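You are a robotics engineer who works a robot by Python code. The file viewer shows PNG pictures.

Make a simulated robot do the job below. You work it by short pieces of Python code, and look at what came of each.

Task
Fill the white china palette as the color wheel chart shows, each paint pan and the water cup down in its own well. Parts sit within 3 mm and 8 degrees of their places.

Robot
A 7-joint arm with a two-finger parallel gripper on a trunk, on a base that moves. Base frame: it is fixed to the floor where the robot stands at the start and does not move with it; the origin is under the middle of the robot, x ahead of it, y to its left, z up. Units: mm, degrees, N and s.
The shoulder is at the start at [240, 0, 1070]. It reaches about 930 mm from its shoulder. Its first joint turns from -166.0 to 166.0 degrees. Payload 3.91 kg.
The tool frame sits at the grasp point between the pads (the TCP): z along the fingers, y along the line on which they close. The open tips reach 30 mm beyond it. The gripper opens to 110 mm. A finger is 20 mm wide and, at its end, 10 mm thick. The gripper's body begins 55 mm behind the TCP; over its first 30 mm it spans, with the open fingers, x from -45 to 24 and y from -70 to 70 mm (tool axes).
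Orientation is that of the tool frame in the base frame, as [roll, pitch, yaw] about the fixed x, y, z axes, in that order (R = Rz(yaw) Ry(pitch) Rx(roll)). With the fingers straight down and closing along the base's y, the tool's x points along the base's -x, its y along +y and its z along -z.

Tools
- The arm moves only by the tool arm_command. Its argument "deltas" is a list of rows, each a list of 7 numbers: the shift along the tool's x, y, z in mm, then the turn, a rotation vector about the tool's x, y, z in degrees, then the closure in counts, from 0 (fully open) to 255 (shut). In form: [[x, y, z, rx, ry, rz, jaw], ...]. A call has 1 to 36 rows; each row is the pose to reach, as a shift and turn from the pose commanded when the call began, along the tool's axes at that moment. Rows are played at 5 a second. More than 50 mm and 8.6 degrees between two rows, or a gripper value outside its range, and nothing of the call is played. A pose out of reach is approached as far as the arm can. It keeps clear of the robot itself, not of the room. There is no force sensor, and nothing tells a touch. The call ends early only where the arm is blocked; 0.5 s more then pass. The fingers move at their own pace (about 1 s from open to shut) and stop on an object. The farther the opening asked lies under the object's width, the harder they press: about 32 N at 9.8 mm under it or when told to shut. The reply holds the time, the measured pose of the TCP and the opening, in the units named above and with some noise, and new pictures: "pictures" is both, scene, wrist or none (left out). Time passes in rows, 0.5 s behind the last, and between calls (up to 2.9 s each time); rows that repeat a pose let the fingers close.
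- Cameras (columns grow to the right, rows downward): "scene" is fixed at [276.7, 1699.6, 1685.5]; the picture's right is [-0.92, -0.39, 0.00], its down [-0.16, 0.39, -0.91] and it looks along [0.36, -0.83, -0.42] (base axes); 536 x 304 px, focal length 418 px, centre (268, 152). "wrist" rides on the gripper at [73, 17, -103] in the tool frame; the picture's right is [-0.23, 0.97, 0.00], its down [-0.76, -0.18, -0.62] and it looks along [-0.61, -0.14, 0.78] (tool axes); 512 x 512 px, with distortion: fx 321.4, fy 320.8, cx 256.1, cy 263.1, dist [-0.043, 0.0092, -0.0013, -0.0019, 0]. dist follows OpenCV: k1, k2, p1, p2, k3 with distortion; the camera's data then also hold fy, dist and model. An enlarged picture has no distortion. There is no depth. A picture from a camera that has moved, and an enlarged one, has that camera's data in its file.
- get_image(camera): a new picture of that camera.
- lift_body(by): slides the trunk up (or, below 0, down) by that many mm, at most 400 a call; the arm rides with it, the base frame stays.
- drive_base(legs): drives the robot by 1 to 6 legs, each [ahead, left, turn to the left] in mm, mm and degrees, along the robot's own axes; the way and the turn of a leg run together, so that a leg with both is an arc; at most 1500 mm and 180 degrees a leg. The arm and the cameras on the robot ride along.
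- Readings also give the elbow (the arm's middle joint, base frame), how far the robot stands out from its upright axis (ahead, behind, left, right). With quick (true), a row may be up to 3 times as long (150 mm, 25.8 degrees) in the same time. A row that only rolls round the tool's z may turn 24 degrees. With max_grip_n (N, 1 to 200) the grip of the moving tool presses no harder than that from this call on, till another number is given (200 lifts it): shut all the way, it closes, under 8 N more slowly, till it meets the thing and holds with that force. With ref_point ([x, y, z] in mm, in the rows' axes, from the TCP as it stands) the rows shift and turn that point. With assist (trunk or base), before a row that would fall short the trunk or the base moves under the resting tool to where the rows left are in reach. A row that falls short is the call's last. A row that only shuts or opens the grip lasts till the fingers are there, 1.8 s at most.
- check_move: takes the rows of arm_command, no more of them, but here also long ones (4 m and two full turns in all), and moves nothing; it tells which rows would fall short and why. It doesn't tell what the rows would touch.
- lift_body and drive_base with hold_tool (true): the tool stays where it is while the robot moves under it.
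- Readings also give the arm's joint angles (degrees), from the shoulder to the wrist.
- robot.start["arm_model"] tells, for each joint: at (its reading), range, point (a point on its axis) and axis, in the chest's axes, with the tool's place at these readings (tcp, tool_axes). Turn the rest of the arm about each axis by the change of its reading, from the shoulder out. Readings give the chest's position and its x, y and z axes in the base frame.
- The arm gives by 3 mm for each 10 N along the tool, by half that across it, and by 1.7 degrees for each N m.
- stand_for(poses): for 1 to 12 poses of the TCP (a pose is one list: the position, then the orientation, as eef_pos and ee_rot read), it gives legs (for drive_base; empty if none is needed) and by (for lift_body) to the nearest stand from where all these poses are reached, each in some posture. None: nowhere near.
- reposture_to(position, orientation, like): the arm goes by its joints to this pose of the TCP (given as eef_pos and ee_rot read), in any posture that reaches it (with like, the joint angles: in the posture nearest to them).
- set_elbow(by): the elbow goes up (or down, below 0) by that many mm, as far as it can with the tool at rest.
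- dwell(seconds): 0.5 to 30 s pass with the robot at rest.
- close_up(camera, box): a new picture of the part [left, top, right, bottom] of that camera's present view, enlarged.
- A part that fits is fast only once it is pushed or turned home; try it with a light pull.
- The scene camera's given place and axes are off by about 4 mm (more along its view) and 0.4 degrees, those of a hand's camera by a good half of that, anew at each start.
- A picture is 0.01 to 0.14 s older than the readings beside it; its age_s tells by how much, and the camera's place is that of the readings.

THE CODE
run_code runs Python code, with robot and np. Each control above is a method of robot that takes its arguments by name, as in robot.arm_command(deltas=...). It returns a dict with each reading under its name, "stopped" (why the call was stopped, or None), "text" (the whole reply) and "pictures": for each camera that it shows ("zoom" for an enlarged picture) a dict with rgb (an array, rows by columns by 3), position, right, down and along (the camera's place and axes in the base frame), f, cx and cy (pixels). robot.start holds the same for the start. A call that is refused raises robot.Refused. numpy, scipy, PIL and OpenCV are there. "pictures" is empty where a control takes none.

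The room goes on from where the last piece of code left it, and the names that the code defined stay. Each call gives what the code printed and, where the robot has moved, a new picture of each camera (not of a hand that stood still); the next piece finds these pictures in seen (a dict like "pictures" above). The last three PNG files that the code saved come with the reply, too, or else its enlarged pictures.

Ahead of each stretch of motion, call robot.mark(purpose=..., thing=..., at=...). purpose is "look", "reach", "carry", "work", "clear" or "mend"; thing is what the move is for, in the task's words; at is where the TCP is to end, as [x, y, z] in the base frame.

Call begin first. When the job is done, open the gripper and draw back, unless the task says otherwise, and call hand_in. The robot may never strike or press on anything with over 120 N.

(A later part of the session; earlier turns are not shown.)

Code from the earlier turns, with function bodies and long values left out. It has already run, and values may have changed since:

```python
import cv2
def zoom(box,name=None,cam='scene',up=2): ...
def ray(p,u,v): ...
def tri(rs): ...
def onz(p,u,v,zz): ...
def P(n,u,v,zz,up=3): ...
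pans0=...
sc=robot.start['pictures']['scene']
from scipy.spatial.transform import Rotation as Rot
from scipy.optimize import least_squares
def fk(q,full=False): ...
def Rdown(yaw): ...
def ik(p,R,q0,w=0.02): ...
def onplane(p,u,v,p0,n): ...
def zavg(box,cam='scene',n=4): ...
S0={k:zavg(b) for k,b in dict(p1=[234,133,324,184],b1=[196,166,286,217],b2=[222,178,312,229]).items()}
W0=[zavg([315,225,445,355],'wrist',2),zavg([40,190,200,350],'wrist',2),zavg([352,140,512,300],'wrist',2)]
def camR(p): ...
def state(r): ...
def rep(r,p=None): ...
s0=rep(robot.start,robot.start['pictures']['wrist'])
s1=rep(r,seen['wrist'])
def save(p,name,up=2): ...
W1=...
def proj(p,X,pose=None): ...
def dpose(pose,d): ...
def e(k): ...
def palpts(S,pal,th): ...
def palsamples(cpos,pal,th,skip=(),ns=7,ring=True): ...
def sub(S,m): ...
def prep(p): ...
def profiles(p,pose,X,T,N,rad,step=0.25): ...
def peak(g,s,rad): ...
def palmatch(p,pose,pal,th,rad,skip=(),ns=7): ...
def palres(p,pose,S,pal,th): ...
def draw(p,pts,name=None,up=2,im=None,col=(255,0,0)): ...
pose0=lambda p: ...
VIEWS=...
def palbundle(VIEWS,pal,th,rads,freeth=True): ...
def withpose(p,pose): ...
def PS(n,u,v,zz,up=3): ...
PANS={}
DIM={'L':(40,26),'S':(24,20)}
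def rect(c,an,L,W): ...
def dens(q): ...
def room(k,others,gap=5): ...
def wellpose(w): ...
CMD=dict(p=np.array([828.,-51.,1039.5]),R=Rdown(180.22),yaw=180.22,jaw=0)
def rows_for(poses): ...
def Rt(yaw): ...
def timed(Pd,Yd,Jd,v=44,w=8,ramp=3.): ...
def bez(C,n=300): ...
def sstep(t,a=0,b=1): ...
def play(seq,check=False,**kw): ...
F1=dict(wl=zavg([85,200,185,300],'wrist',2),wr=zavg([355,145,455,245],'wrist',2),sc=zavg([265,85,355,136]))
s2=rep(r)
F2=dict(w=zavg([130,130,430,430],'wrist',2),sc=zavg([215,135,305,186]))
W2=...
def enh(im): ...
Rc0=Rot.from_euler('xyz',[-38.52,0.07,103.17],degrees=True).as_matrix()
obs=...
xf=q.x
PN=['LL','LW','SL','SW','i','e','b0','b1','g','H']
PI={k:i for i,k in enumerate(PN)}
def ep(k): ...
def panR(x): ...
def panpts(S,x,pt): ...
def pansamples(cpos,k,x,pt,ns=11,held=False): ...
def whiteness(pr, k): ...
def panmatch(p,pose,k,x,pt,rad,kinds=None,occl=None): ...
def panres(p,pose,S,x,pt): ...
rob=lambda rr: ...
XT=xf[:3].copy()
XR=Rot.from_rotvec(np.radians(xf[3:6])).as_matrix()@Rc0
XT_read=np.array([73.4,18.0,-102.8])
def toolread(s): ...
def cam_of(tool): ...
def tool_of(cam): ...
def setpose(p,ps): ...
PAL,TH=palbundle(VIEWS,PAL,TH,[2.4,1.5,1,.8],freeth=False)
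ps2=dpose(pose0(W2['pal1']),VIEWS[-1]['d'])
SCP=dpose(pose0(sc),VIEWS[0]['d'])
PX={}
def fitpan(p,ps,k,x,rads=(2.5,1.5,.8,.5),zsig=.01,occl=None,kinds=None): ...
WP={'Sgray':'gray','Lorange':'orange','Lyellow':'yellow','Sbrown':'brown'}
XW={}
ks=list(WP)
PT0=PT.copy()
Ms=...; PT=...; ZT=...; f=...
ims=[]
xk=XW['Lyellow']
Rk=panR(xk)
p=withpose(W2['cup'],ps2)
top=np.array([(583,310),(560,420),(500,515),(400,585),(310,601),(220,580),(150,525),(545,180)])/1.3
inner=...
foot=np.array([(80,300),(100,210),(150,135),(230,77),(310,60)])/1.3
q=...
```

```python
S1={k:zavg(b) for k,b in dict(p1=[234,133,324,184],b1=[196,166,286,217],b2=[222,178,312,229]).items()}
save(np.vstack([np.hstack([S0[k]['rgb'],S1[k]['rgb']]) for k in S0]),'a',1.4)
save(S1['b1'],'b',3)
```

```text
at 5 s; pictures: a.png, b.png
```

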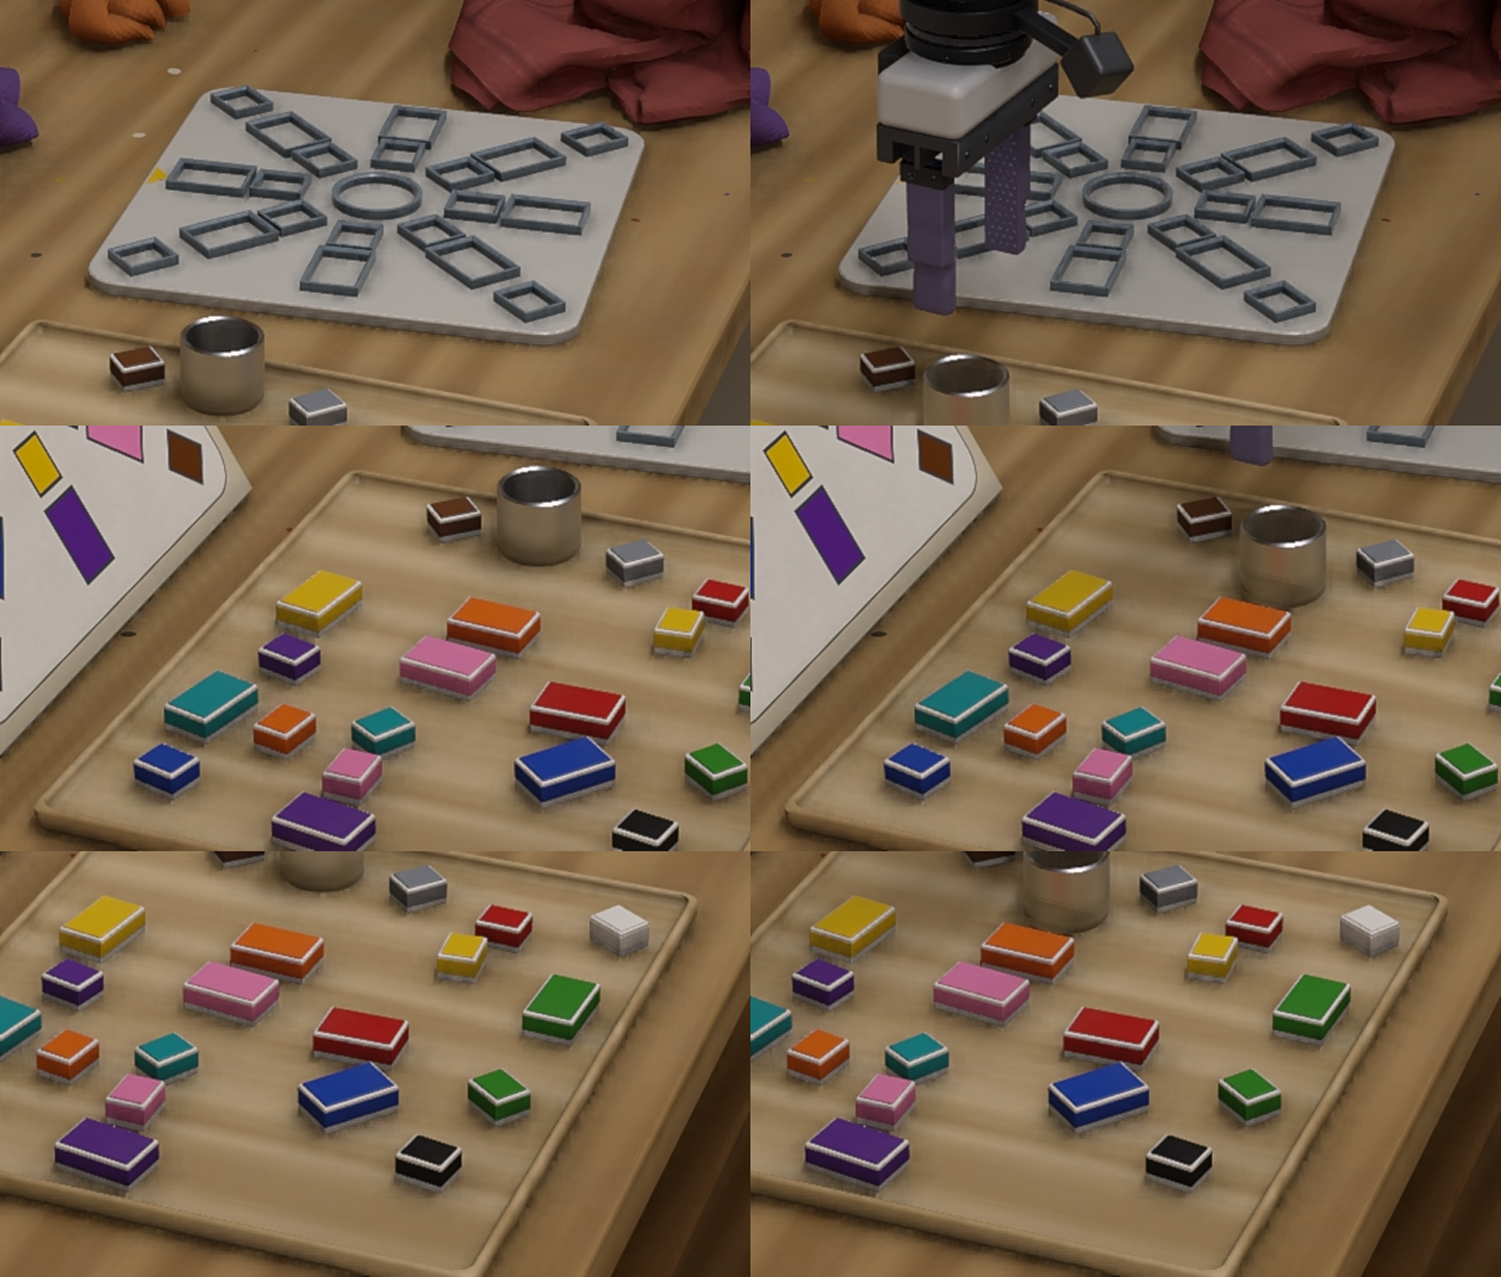

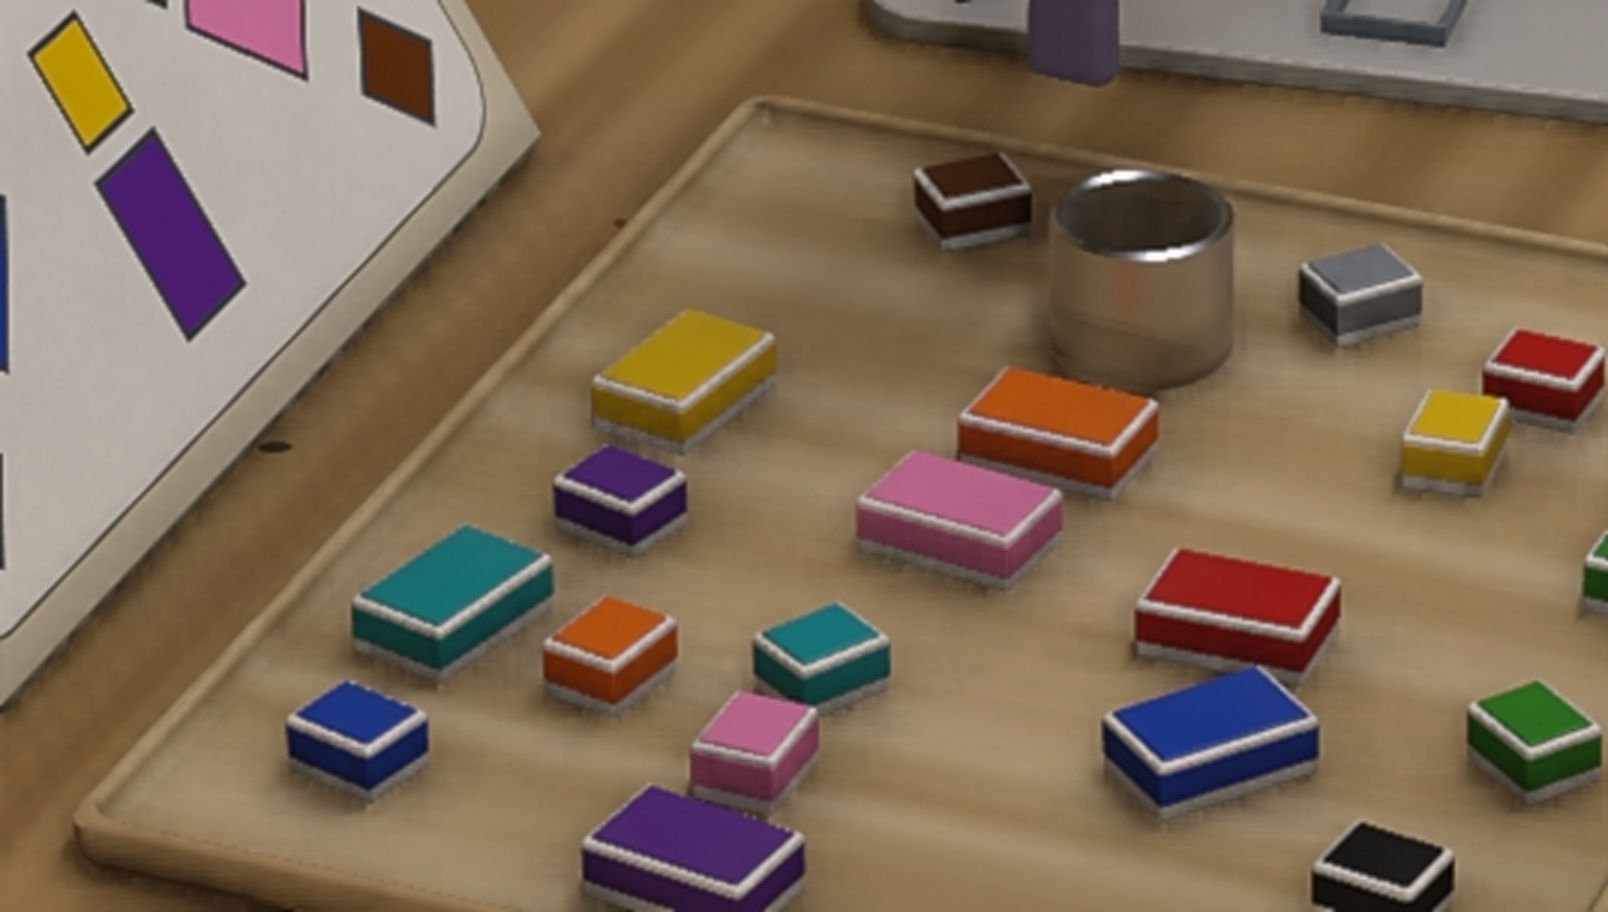

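```python
print('cup top',tri([ray(withpose(S1['b1'],SCP),1142/3,216/3),(ps2[1],(np.array([913.5,288.6,840])-ps2[1])/np.linalg.norm(np.array([913.5,288.6,840])-ps2[1]))]))
T2=tool_of(ps2);print('tool by vision',T2[1],Rot.from_matrix(T2[0]).as_euler('xyz',degrees=True),'cmd',CMD['p'],CMD['yaw'])
for V,p in zip(VIEWS[1:],[W0[0],W1[1],W2['pal1']]):
    T=tool_of(dpose(pose0(p),V['d']));print(T[1],Rot.from_matrix(T[0]).as_euler('xyz',degrees=True))
ims={n:cv2.resize(S1[n]['rgb'],None,fx=3,fy=3,interpolation=cv2.INTER_CUBIC) for n in('b1','b2')}
for k,(n,v) in pans0.items():
    q=np.array([PS(n,*a,ZT-.5) for a in v]);x=np.array([*q.mean(0)[:2],ZT,PANS[k][2]])
    if k!='Swhite':
        x1=x.copy()
        for rad in (2,1.5,1.5):
            S=panmatch(S1[n],SCP,k,x1,PT,rad,kinds=['cake','b1','b0'])
            y=least_squares(lambda y:np.r_[rob(panres(S1[n],SCP,S,np.array([y[0],y[1],ZT,y[2]]),PT)/.4),(y-x[[0,1,3]])/3],x1[[0,1,3]]).x;x1=np.array([y[0],y[1],ZT,y[2]])
    else: x1=x
    print(k,x,x1,XW.get(k,''));PX[k]=XW.get(k,x1).copy()
    S=pansamples(SCP[1],k,PX[k],PT,5);draw(S1[n],proj(S1[n],panpts(S,PX[k],PT),SCP),up=3,im=ims[n])
save(ims['b1'],'a',1);save(ims['b2'],'b',1)
```

```text
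cup top (array([911.85, 287.56, 846.74]), [np.float64(0.488634809275466), np.float64(0.48863480927539776)])
tool by vision [932.39 238.05 904.29] [-179.64   -0.08  176.14] cmd [932. 237. 905.] 176.0
[ 604.13 -203.18 1038.99] [-179.86   -0.04 -179.9 ]
[ 827.8   -51.25 1039.01] [-179.78   -0.   -179.76]
[932.39 238.05 904.29] [-179.64   -0.08  176.14]
Lyellow [1002.72  348.35  820.13   83.55] [1003.25  348.38  820.13   83.09] [1003.23  348.14  820.13   82.93]
Lorange [911.79 335.63 820.13 179.64] [912.4  335.3  820.13 179.35] [912.52 335.17 820.13 179.24]
Lpink [916.32 380.4  820.13 174.62] [916.66 379.7  820.13 175.39] 
Lred [841.63 393.09 820.13   1.9 ] [842.08 392.61 820.13   3.7 ] 
Lblue [826.35 443.34 820.13  56.36] [826.78 442.5  820.13  53.94] 
Lteal [1004.51  457.55  820.13   79.97] [1005.05  457.32  820.13   78.9 ] 
Lpurple [907.22 529.73 820.13 173.84] [907.87 529.25 820.13 173.74] 
Lgreen [763.53 329.71 820.13  89.05] [763.74 329.58 820.13  89.66] 
Sbrown [978.73 240.98 820.13  49.07] [978.82 241.03 820.13  46.46] [978.92 241.01 820.13  46.48]
Sgray [872.89 247.21 820.13  51.97] [873.32 246.3  820.13  52.04] [873.56 246.37 820.13  51.77]
Spurple [990.92 403.33 820.13 170.68] [991.41 403.02 820.13 168.12] 
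Sorange [961.95 463.29 820.13  81.3 ] [962.55 463.07 820.13  81.38] 
Steal [918.39 446.86 820.13  60.94] [918.62 446.69 820.13  61.12] 
Spink [915.15 485.66 820.13  93.81] [915.6  485.43 820.13  91.61] 
Sblue [995.93 515.66 820.13 169.29] [996.38 515.58 820.13 168.21] 
Sred [817.66 267.53 820.13 178.67] [817.83 267.33 820.13 179.84] 
Syellow [826.18 302.57 820.13  96.61] [826.36 302.94 820.13  96.78] 
Swhite [763.18 247.42 820.13 151.22] [763.18 247.42 820.13 151.22] 
Sgreen [762.6  414.95 820.13 147.39] [762.64 414.31 820.13 146.03] 
Sblack [771.46 478.68 820.13 171.39] [771.83 478.27 820.13 173.24]
at 5 s; pictures: a.png, b.png
```

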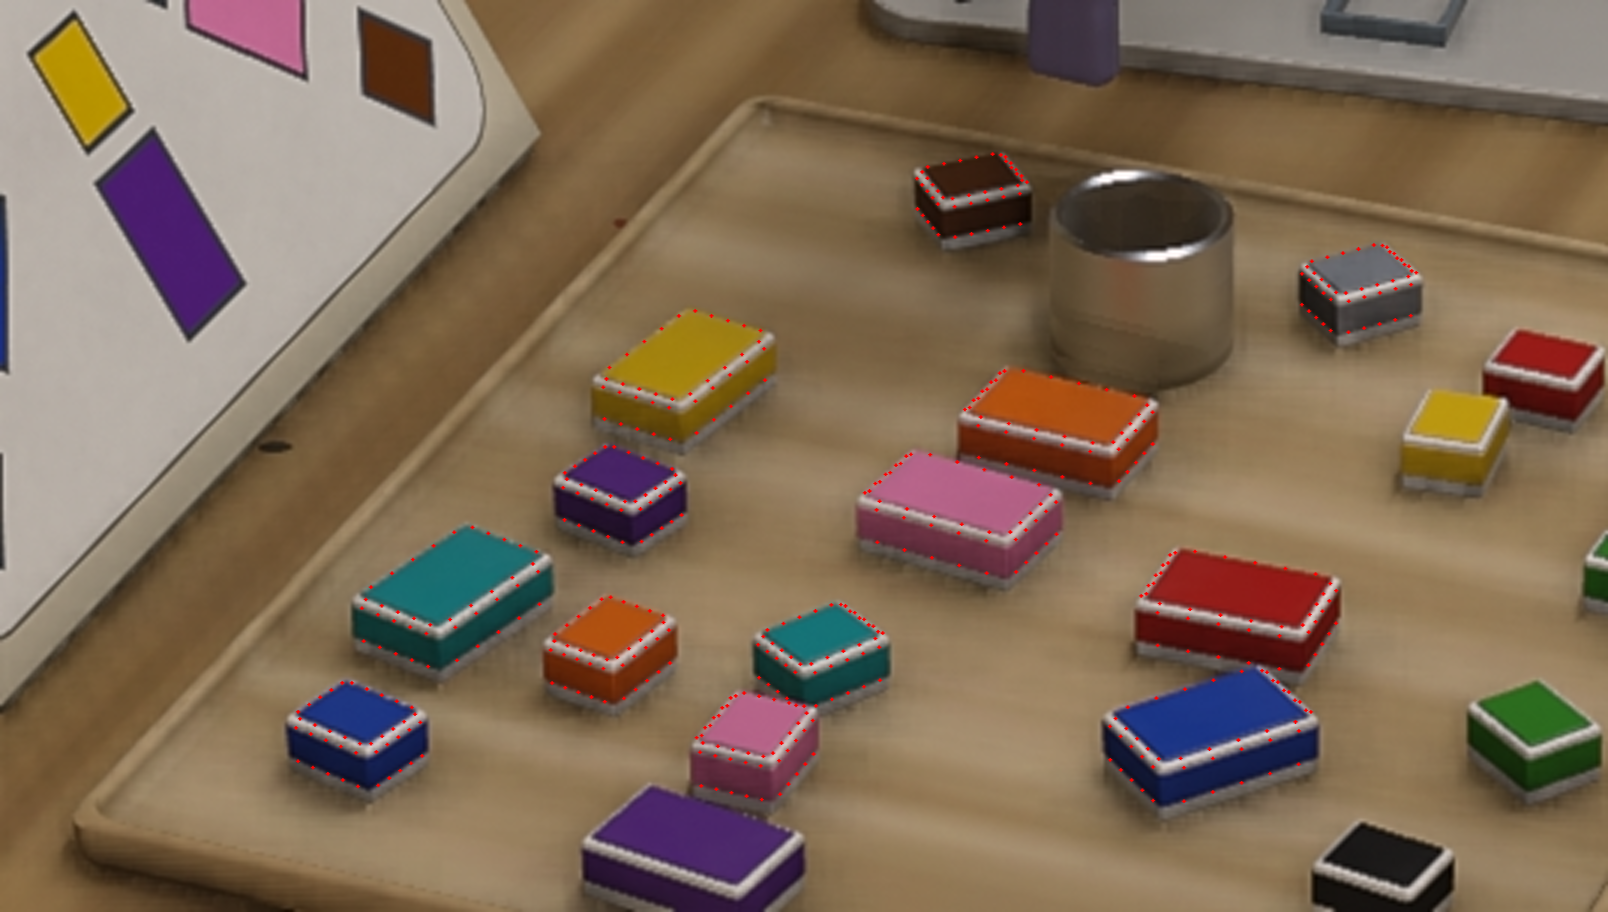

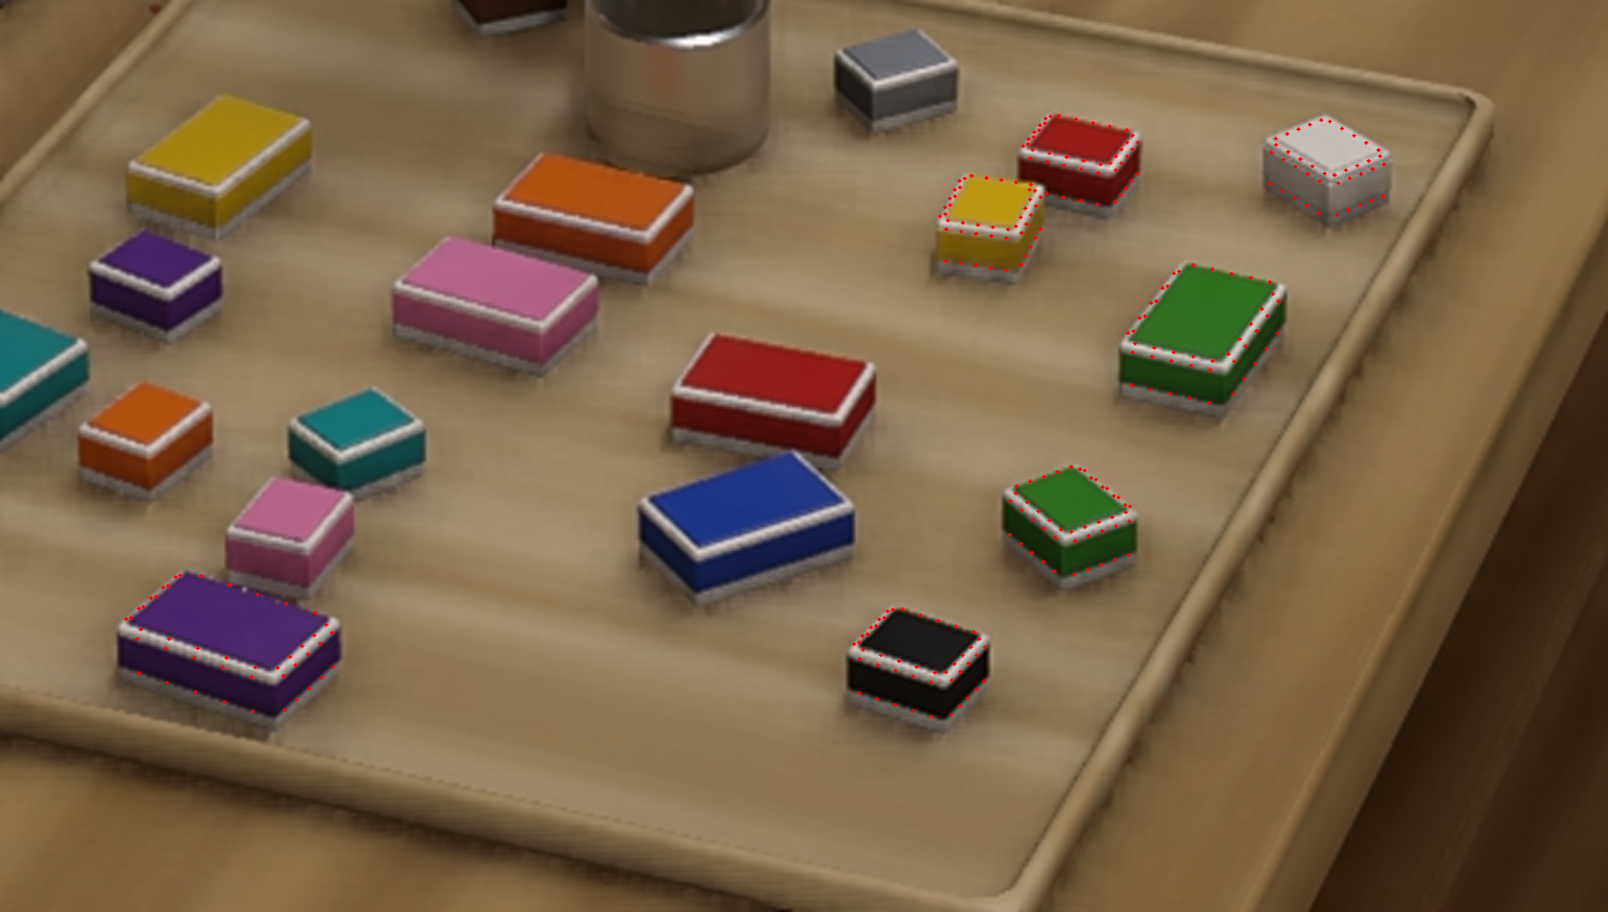

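```python
OFF=np.array([.4,1.05,-.7])
robot.mark(purpose='reach',thing='water cup',at=[911.6,287.6,856])
tgt=np.array([911.6,287.6,887])-OFF
Pd=bez([CMD['p'],CMD['p']+[-8,20,0],tgt+[0,0,18],tgt]);t=np.linspace(0,1,len(Pd))
seq=timed(Pd,CMD['yaw']+0*t,100+20*sstep(t))
r=play(seq);s3=rep(r)
def wzoom(X,ps,half,n=2):
    # enlarged wrist picture round a base-frame point; half in mm
    Y=(X-ps[1])@ps[0];u=256.1+321.4*Y[0]/Y[2];v=263.1+321*Y[1]/Y[2];h=max(43,321*half/Y[2]);h=min(h,255)
    u=np.clip(u,h,512-h);v=np.clip(v,h,512-h)
    p=zavg([int(u-h),int(v-h),int(u+h),int(v+h)],'wrist',n);setpose(p,ps);return p
ps3=cam_of(toolread(s3))
def circ(c,R,n=48):
    a=np.linspace(0,2*np.pi,n,endpoint=False);return np.array(c)+np.stack([R*np.cos(a),R*np.sin(a),0*a],1)
p=wzoom(np.array([911.6,287.6,840]),ps3,45)
draw(p,proj(p,np.r_[circ([911.6,287.6,846],21.3),circ([911.6,287.6,806],21.3)]),'a')
```

```text
eef [913.7, 287.9, 887.6] [-179.8, -0.2, 176.2] fk [912.53 287.03 889.33] [-179.91   -0.11  176.16] open 59.1 stopped None
 cam in eef [  73.7    15.92 -102.  ] [-38.7    0.1  103.26]  cam in fk [  72.44   17.   -100.35] [-38.64  -0.02 103.22]
at 6 s; pictures: scene, wrist, a.png
```

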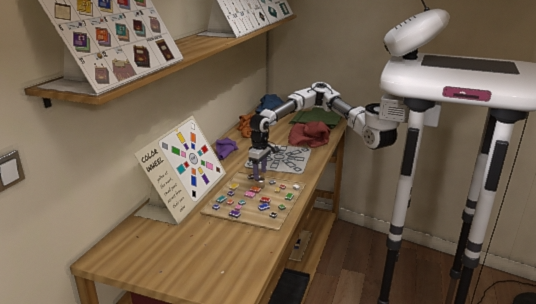

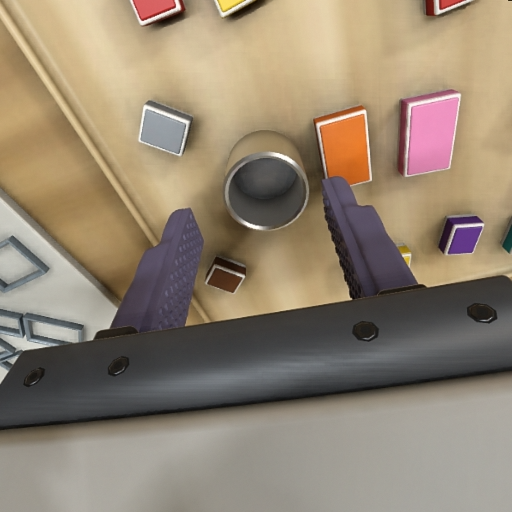

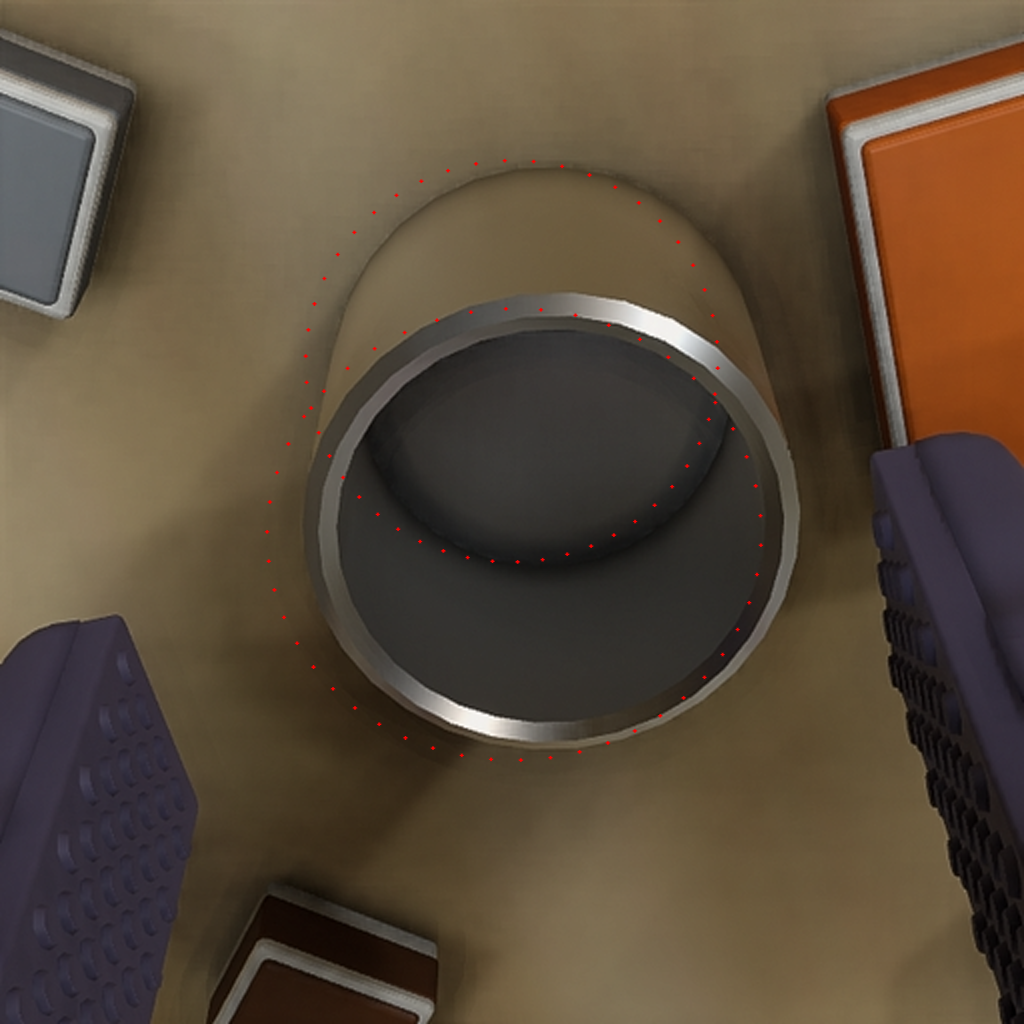

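```python
def rayhit(o,X,c,R,h):
    # does the segment o->X cross the box (centre c, axes R, half sizes h)?
    a=(o-c)@R;d=(X-o)@R;d=np.where(np.abs(d)<1e-9,1e-9,d)
    t1=(-h-a)/d;t2=(h-a)/d;tn=np.minimum(t1,t2).max(1);tf=np.maximum(t1,t2).min(1)
    return (tn<tf)&(tf>0)&(tn<1)
CUP=np.array([911.6,287.6,846.])
def occluder(ps,opening,skip=(),mg=1.2,extra=()):
    T=tool_of(ps);B=[]
    for sy in(-1,1):
        B.append((T[1]+T[0]@[0,sy*(opening/2+5),-12],T[0],np.array([10.5,5.5,42.])+mg))
        B.append((T[1]+T[0]@[0,sy*(opening/2+9),-24],T[0],np.array([11,9,32.])+mg))
    B.append((T[1]+T[0]@[-10,0,-85],T[0],np.array([35,75,31.])+mg))
    for k,x in PX.items():
        if k not in skip: B.append((x[:3]-[0,0,6.8],panR(x),np.array([*DIM[k[0]],14.5])/2+mg))
    if 'cup' not in skip:
        for a in(0,30,60):B.append((CUP-[0,0,20],Rot.from_euler('z',a,degrees=True).as_matrix(),np.array([21.5,8,20.])+mg));B.append((CUP-[0,0,20],Rot.from_euler('z',a+90,degrees=True).as_matrix(),np.array([21.5,8,20.])+mg))
    B+=list(extra)
    def f(X):
        m=np.zeros(len(X),bool)
        for c,R,h in B:m|=rayhit(ps[1],X,c,R,h)
        return m
    return f
def inview(X,ps,mg=25):
    Y=(X-ps[1])@ps[0];u=256.1+321.4*Y[0]/Y[2];v=263.1+321*Y[1]/Y[2]
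    return Y[2]>0 and mg<u<512-mg and mg<v<350-u*.14
ps3=cam_of(toolread(s3));W3={}
for k,x in PX.items():
    if inview(x[:3],ps3):
        p=wzoom(x[:3]-[0,0,4],ps3,30 if k[0]=='L' else 23);W3[k]=p
        x1,S,m=fitpan(p,ps3,k,x,rads=(4,3,2,1.2,.6),zsig=3,occl=occluder(ps3,59,[k]));print(k,x1-x,len(S['n']),round(m,3))
Sc=zavg([215,150,305,201]);save(Sc,'b',3)
```

```text
few edges Lyellow
Lyellow [0. 0. 0. 0.] 0 9
Lorange [ 1.05  0.71  0.18 -0.04] 71 0.02
Lpink [ 1.27  0.52  0.27 -0.1 ] 109 0.025
Sbrown [ 1.04  0.65 -0.35 -0.13] 110 0.03
Sgray [ 0.97  0.76 -0.29 -0.04] 88 0.027
Spurple [ 0.97  0.27  0.59 -0.26] 110 0.035
at 6 s; pictures: b.png
```

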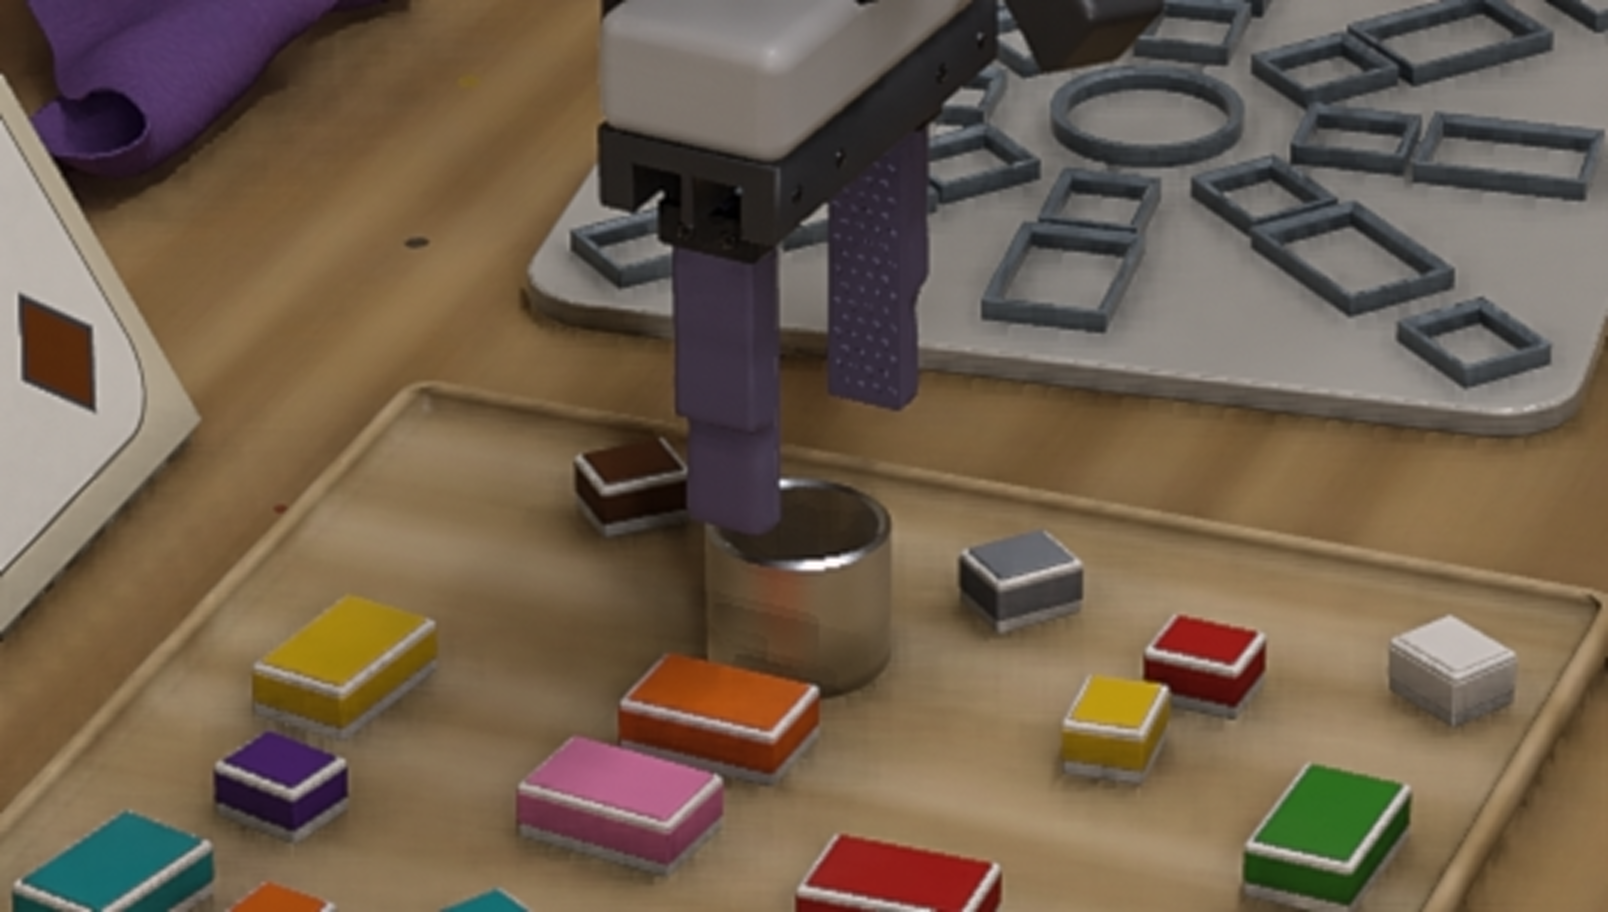

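```python
def locate(ps,pics_pan,pics_pal=(),opening=30,skip=(),sig=(.9,.12),rads=(3,1.8,1,.6),extra=(),wskip=()):
    d=np.zeros(6)
    for radmm in rads:
        cur=dpose(ps,d);M=[];Mp=[]
        for k,p in pics_pan.items():
            sc_=p['f']/np.linalg.norm(cur[1]-PX[k][:3])
            S=panmatch(p,cur,k,PX[k],PT,max(1.5,radmm*sc_),kinds=(['cake','sil'] if radmm>1.2 else None),occl=occluder(cur,opening,[k,*skip],extra=extra))
            if len(S['n']):M.append((k,p,S,sc_))
        oc=occluder(cur,opening,skip,extra=extra,mg=.6)
        for p in pics_pal:
            o,dd=ray(withpose(p,cur),256,256);sc_=p['f']/((PAL[3]-o[2])/dd[2])
            S=palmatch(p,cur,PAL,TH,max(2,radmm*sc_),wskip)
            if len(S['n']):S=sub(S,~oc(palpts(S,PAL,TH)+[0,0,.3]))
            if len(S['n']):Mp.append((p,S,sc_))
        sg=max(.08,radmm*.15)
        def f(d):
            c=dpose(ps,d);o=[d[:3]/sig[0],d[3:]/sig[1]]
            for k,p,S,sc_ in M:o.append(.25*rob(panres(p,c,S,PX[k],PT)/sc_/(sg+.1)))
            for p,S,sc_ in Mp:o.append(.5*rob(palres(p,c,S,PAL,TH)/sc_/sg))
            return np.concatenate(o)
        d=least_squares(f,d).x
    c=dpose(ps,d)
    res=[np.abs(panres(p,c,S,PX[k],PT))/sc_ for k,p,S,sc_ in M]+[np.abs(palres(p,c,S,PAL,TH))/sc_ for p,S,sc_ in Mp]
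    res=np.concatenate(res) if res else np.array([9.])
    return c,d,len(res),float(np.median(res))
c3,d,n_,m=locate(ps3,W3,opening=59);print(d,n_,m,tool_of(c3)[1],CMD['p'])
p=wzoom(np.array([911.6,290,838]),c3,33);save(p,'a');Wc=p
S2=zavg([196,166,286,217]);save(np.vstack([S1['b1']['rgb'][30:150,290:490],S2['rgb'][30:150,290:490]]),'b',5)
```

```text
[-1.02 -0.44  0.24 -0.13  0.05  0.11] 489 0.0670570973193155 [912.54 286.3  887.53] [911.2  286.55 887.7 ]
at 6 s; pictures: a.png, b.png
```

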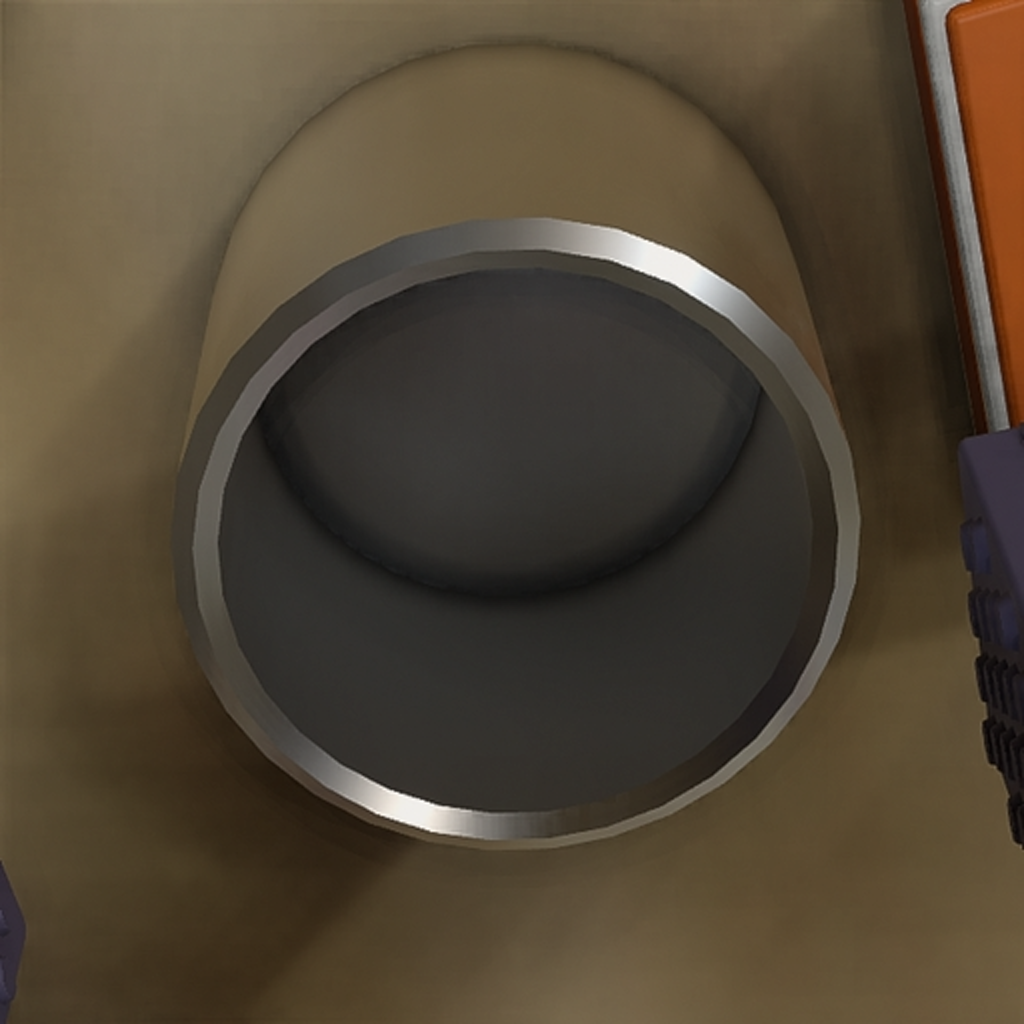

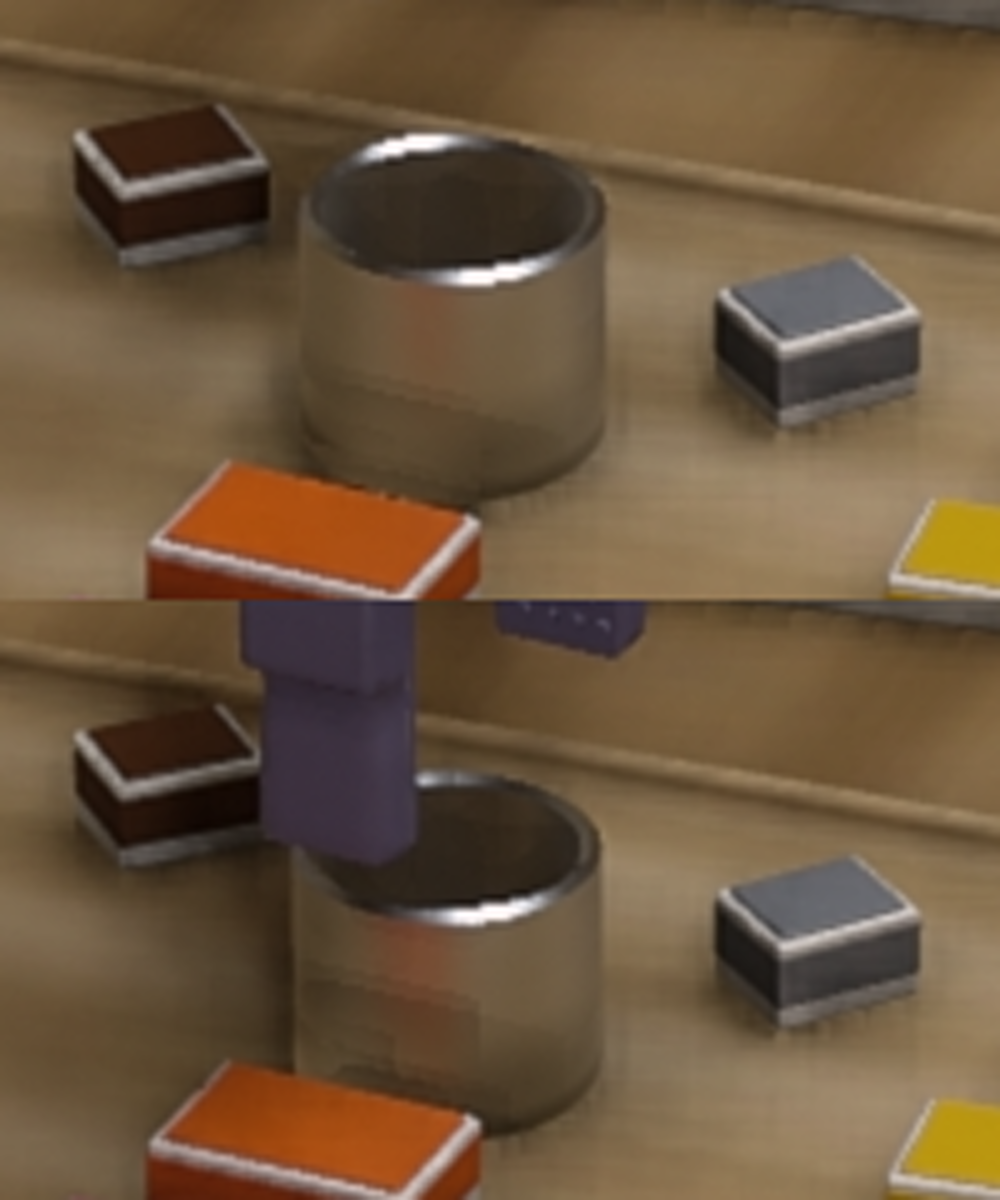

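```python
def cupfit(p,ps,c,Ri,rads=(3,1.5,.7),occl=None,freeR=True):
    c=np.array(c,float);a=np.linspace(0,2*np.pi,90,endpoint=False);U=np.stack([np.cos(a),np.sin(a),0*a],1);T=np.stack([-np.sin(a),np.cos(a),0*a],1)
    for radmm in rads:
        sc_=p['f']/np.linalg.norm(ps[1]-c);X=c+U*Ri
        uv,n,s,pr,m=profiles(p,ps,X,T,U,radmm*sc_)
        g=np.gradient(np.log(pr.mean(-1)+5),s,axis=1)
        dark=np.stack([np.roll(pr.mean(-1),8,1)],0)[0]<80
        d,b,i,ok=peak(g*dark,s,radmm*sc_);m&=ok&(b>.03)
        if occl is not None:m&=~occl(X)
        q=uv+d[:,None]*n
        f=lambda y:rob(((proj(p,np.array([y[0],y[1],c[2] if freeR else y[2]])+U[m]*(y[2] if freeR else Ri),ps)-q[m])*n[m]).sum(1)/max(.7,radmm*sc_*.15))
        y=least_squares(f,[c[0],c[1],Ri if freeR else c[2]]).x
        c[:2]=y[:2]
        if freeR:Ri=y[2]
        else:c[2]=y[2]
    return c,Ri,m.sum(),np.median(np.abs(f(y)))
c,Ri,n_,m=cupfit(Wc,c3,[912,291,840],19);print(c,Ri,n_,m)
X,er=tri([ray(withpose(S2,SCP),290+449/5,30+(849-600)/5),(c3[1],(c-c3[1])/np.linalg.norm(c-c3[1]))]);print(X,er)
CUPC,CUPRI,n_,m=cupfit(Wc,c3,X,19);print(CUPC,CUPRI)
for a in [(174,560),(860,520),(530,217),(510,850)]: print(np.linalg.norm(onz(Wc,a[0]/2,a[1]/2,CUPC[2])-CUPC))
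for zz in (805,806,807,808):print(zz,[round(np.linalg.norm((onz(Wc,a[0]/2,a[1]/2,zz)-CUPC)[:2]),2) for a in [(520,42),(300,130),(740,150)]])
draw(Wc,proj(Wc,circ(CUPC,CUPRI)),'a')
```

```text
[913.71 290.42 840.  ] 19.962181066648053 81 1.0489681558891475
[912.08 290.64 842.39] [np.float64(0.4282449990298132), np.float64(0.42824499902984486)]
[912.55 290.69 842.39] 19.645729743986323
22.632499629250038
21.017583812019403
22.099817997798493
21.66651327078071
805 [np.float64(21.29), np.float64(21.97), np.float64(20.98)]
806 [np.float64(21.57), np.float64(22.14), np.float64(21.11)]
807 [np.float64(21.85), np.float64(22.33), np.float64(21.25)]
808 [np.float64(22.14), np.float64(22.51), np.float64(21.39)]
at 6 s; pictures: a.png
```

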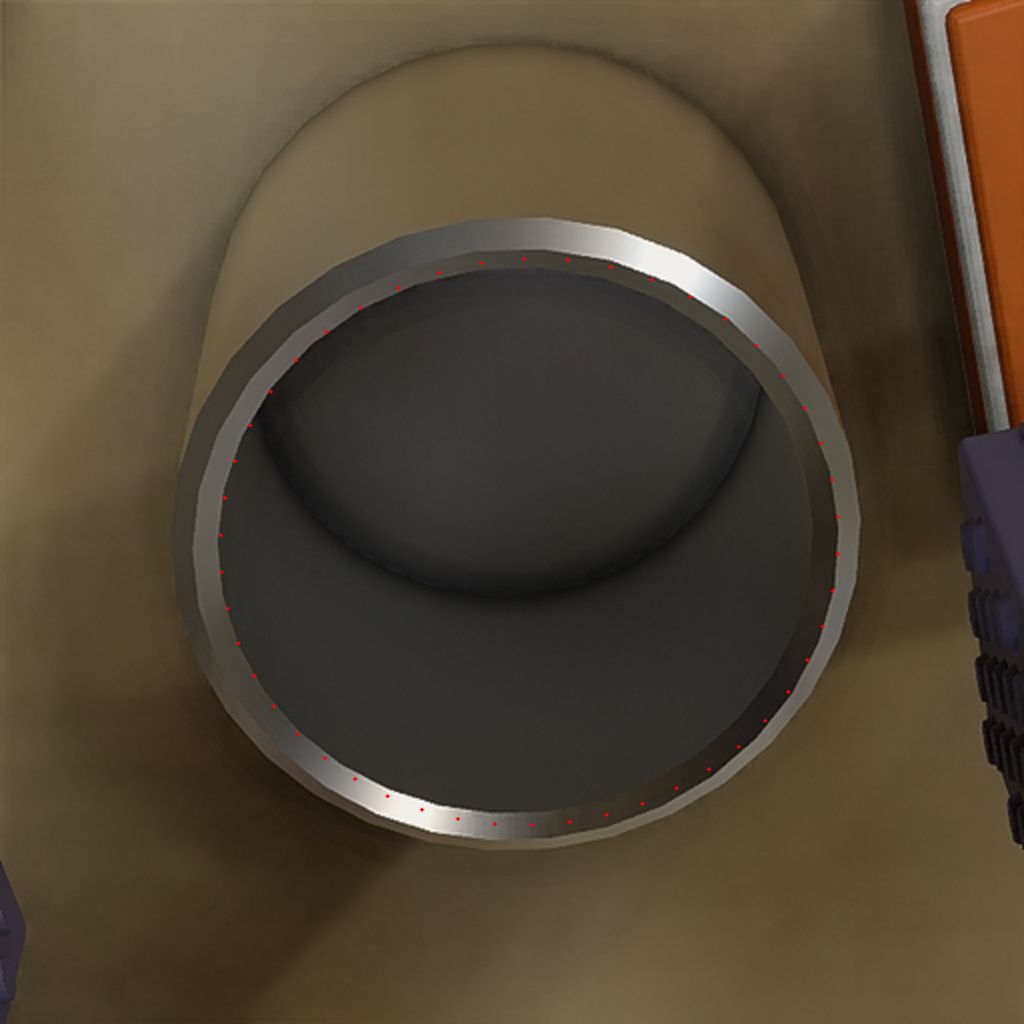

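```python
CUP=np.array([912.35,289.9,842.4])
OFF=tool_of(c3)[1]-CMD['p']
tgt=np.array([CUP[0],CUP[1],855.])-OFF
Pd=bez([CMD['p'],[tgt[0],tgt[1],CMD['p'][2]-8],tgt+[0,0,14],tgt]);t=np.linspace(0,1,len(Pd))
seq=timed(Pd,CMD['yaw']+0*t,CMD['jaw']+0*t,v=25)
seq+=[(tgt,CMD['yaw'],255)]
print([a[0] for a in seq])
r=play(seq,max_grip_n=15);s4=rep(r)
ps4=cam_of(toolread(s4));W4={k:wzoom(x[:3]-[0,0,4],ps4,30 if k[0]=='L' else 23) for k,x in PX.items() if inview(x[:3],ps4)}
c4,d,n_,m=locate(ps4,W4,opening=44);print(d,n_,m,tool_of(c4)[1],CMD['p'],tool_of(c4)[1]-CMD['p'])
Wc=wzoom(CUP-[0,0,8],c4,36);draw(Wc,proj(Wc,np.r_[circ(CUP-[0,0,1.1],22),circ(CUP-[0,0,36],22)]),'a')
```

```text
[array([911.13, 287.97, 883.84]), array([911.05, 289.49, 875.89]), array([911.01, 290.15, 859.29]), array([911.01, 290.15, 855.17]), array([911.01, 290.15, 855.17])]
eef [911.7, 290.7, 855.3] [-179.9, -0.3, 176.2] fk [912.19 290.93 856.77] [-179.9    -0.16  176.18] open 43.1 stopped None
 cam in eef [  72.89   17.87 -101.45] [-38.72  -0.07 103.13]  cam in fk [  73.12   17.6  -100.15] [-38.58  -0.1  103.11]
[-0.09 -0.14  0.33 -0.04 -0.    0.05] 281 0.054837997970038986 [912.01 290.38 855.09] [911.01 290.15 855.17] [ 1.    0.22 -0.08]
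at 9 s; pictures: scene, wrist, a.png
```

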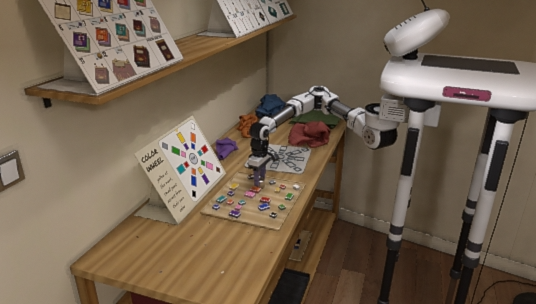

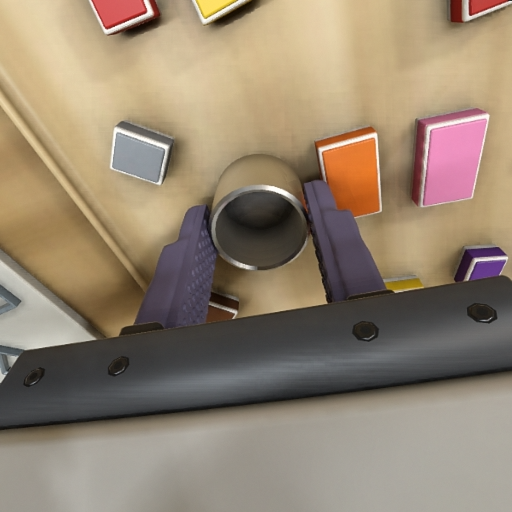

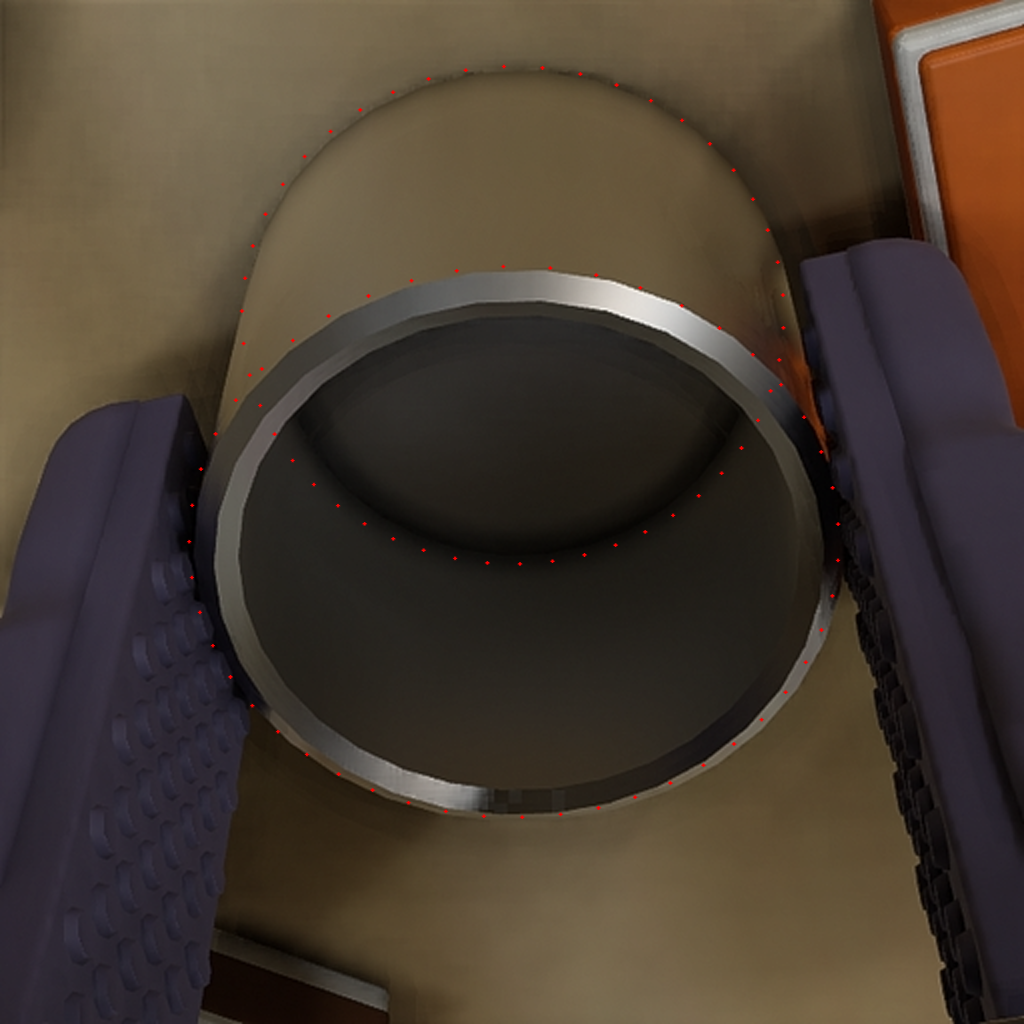

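```python
def transit(tgt,yaw,jaw,lift=10,drop=0,a=45,b=45,v=44,ramp=3.,jaw_t=(.1,.6)):
    P0=CMD['p'];P1=P0+[0,0,lift];P2=tgt+[0,0,drop]
    B=bez([P1,P1+[0,0,a*.6],P1+[0,0,a]+.22*np.r_[(P2-P1)[:2],0],P2+[0,0,b]-.22*np.r_[(P2-P1)[:2],0],P2+[0,0,b*.6],P2]);t=np.linspace(0,1,len(B))
    lat=np.linalg.norm((B-P1)[:,:2],axis=1)/max(1e-6,np.linalg.norm((P2-P1)[:2]))
    u=np.clip((lat-.004)/.992,0,1)
    Pd=np.r_[np.linspace(P0,P1,20),B,np.linspace(P2,tgt,20)];u=np.r_[np.zeros(20),u,np.ones(20)]
    return timed(Pd,CMD['yaw']+(yaw-CMD['yaw'])*u,CMD['jaw']+(jaw-CMD['jaw'])*sstep(u,*jaw_t),v=v,ramp=ramp)
T4=tool_of(c4);HELDCUP=T4[0].T@(np.array([912.35,290.25,806.4])-T4[1]);print(HELDCUP)
OFF=np.array([.5,0,-.3])
tgt=np.array([PAL[0]-.3,PAL[1],PAL[3]+48.7+14])-OFF
seq=transit(tgt,176,255,lift=14,a=45,b=45,v=36,ramp=3.5)
print(np.array([a[0] for a in seq]).round(1).tolist(),play(seq,check=True))
robot.mark(purpose='carry',thing='water cup',at=[PAL[0],PAL[1],PAL[3]+48.7])
r=play(seq);s5=rep(r);CUP=np.array([PAL[0],PAL[1],PAL[3]+50])
def palpics(ps,n=2):
    out=[]
    for b in ([150,60,370,280],[0,90,230,330],[290,50,512,290],[30,0,260,190],[250,0,480,190]):
        p=zavg(b,'wrist',n);setpose(p,ps);out.append(p)
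    return out
ps5=cam_of(toolread(s5));PP=palpics(ps5)
c5,d,n_,m=locate(ps5,{},PP,opening=44,rads=(3,2,1.2,.6));T5=tool_of(c5);print(d,n_,m,T5[1],CMD['p'],T5[1]-CMD['p'],Rot.from_matrix(T5[0]).as_euler('xyz',degrees=True))
foot=T5[1]+T5[0]@HELDCUP;print('foot',foot,foot-PAL[[0,1,3]])
Wc=wzoom(foot+[0,0,15],c5,42);im=draw(Wc,proj(Wc,np.r_[circ(foot-T5[0][:,2]*34.9,22),circ(foot,22)]));S=palsamples(c5[1],PAL,TH);draw(Wc,proj(Wc,palpts(S,PAL,TH)),'a',im=im,col=(0,255,0))
```

```text
[-0.47  0.11 48.69]
[[911.0, 290.2, 860.2], [911.2, 288.7, 875.2], [913.2, 268.9, 889.8], [916.5, 236.1, 898.8], [920.1, 201.0, 903.9], [923.7, 165.6, 906.5], [927.3, 130.1, 907.2], [930.9, 94.6, 906.2], [934.5, 59.3, 903.0], [937.9, 25.8, 896.8], [940.3, 2.5, 887.7], [941.3, -7.8, 877.0], [941.4, -8.8, 872.1]] every row is in reach
eef [940.5, -9.1, 872.4] [-179.8, -0.2, 176.2] fk [941.03  -9.63 873.86] [-179.79   -0.1   176.09] open 43.1 stopped None
 cam in eef [  73.29   17.35 -102.51] [-38.65   0.03 103.15]  cam in fk [  73.71   17.7  -101.17] [-38.55   0.01 103.04]
[-0.05  0.49 -0.02 -0.09  0.08 -0.01] 784 0.029818180964073532 [940.43  -9.17 872.25] [941.42  -8.79 872.1 ] [-0.99 -0.38  0.15] [-179.66   -0.16  176.17]
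foot [940.74  -9.37 823.56] [-1.48 -0.58 14.46]
at 12 s; pictures: scene, wrist, a.png
```

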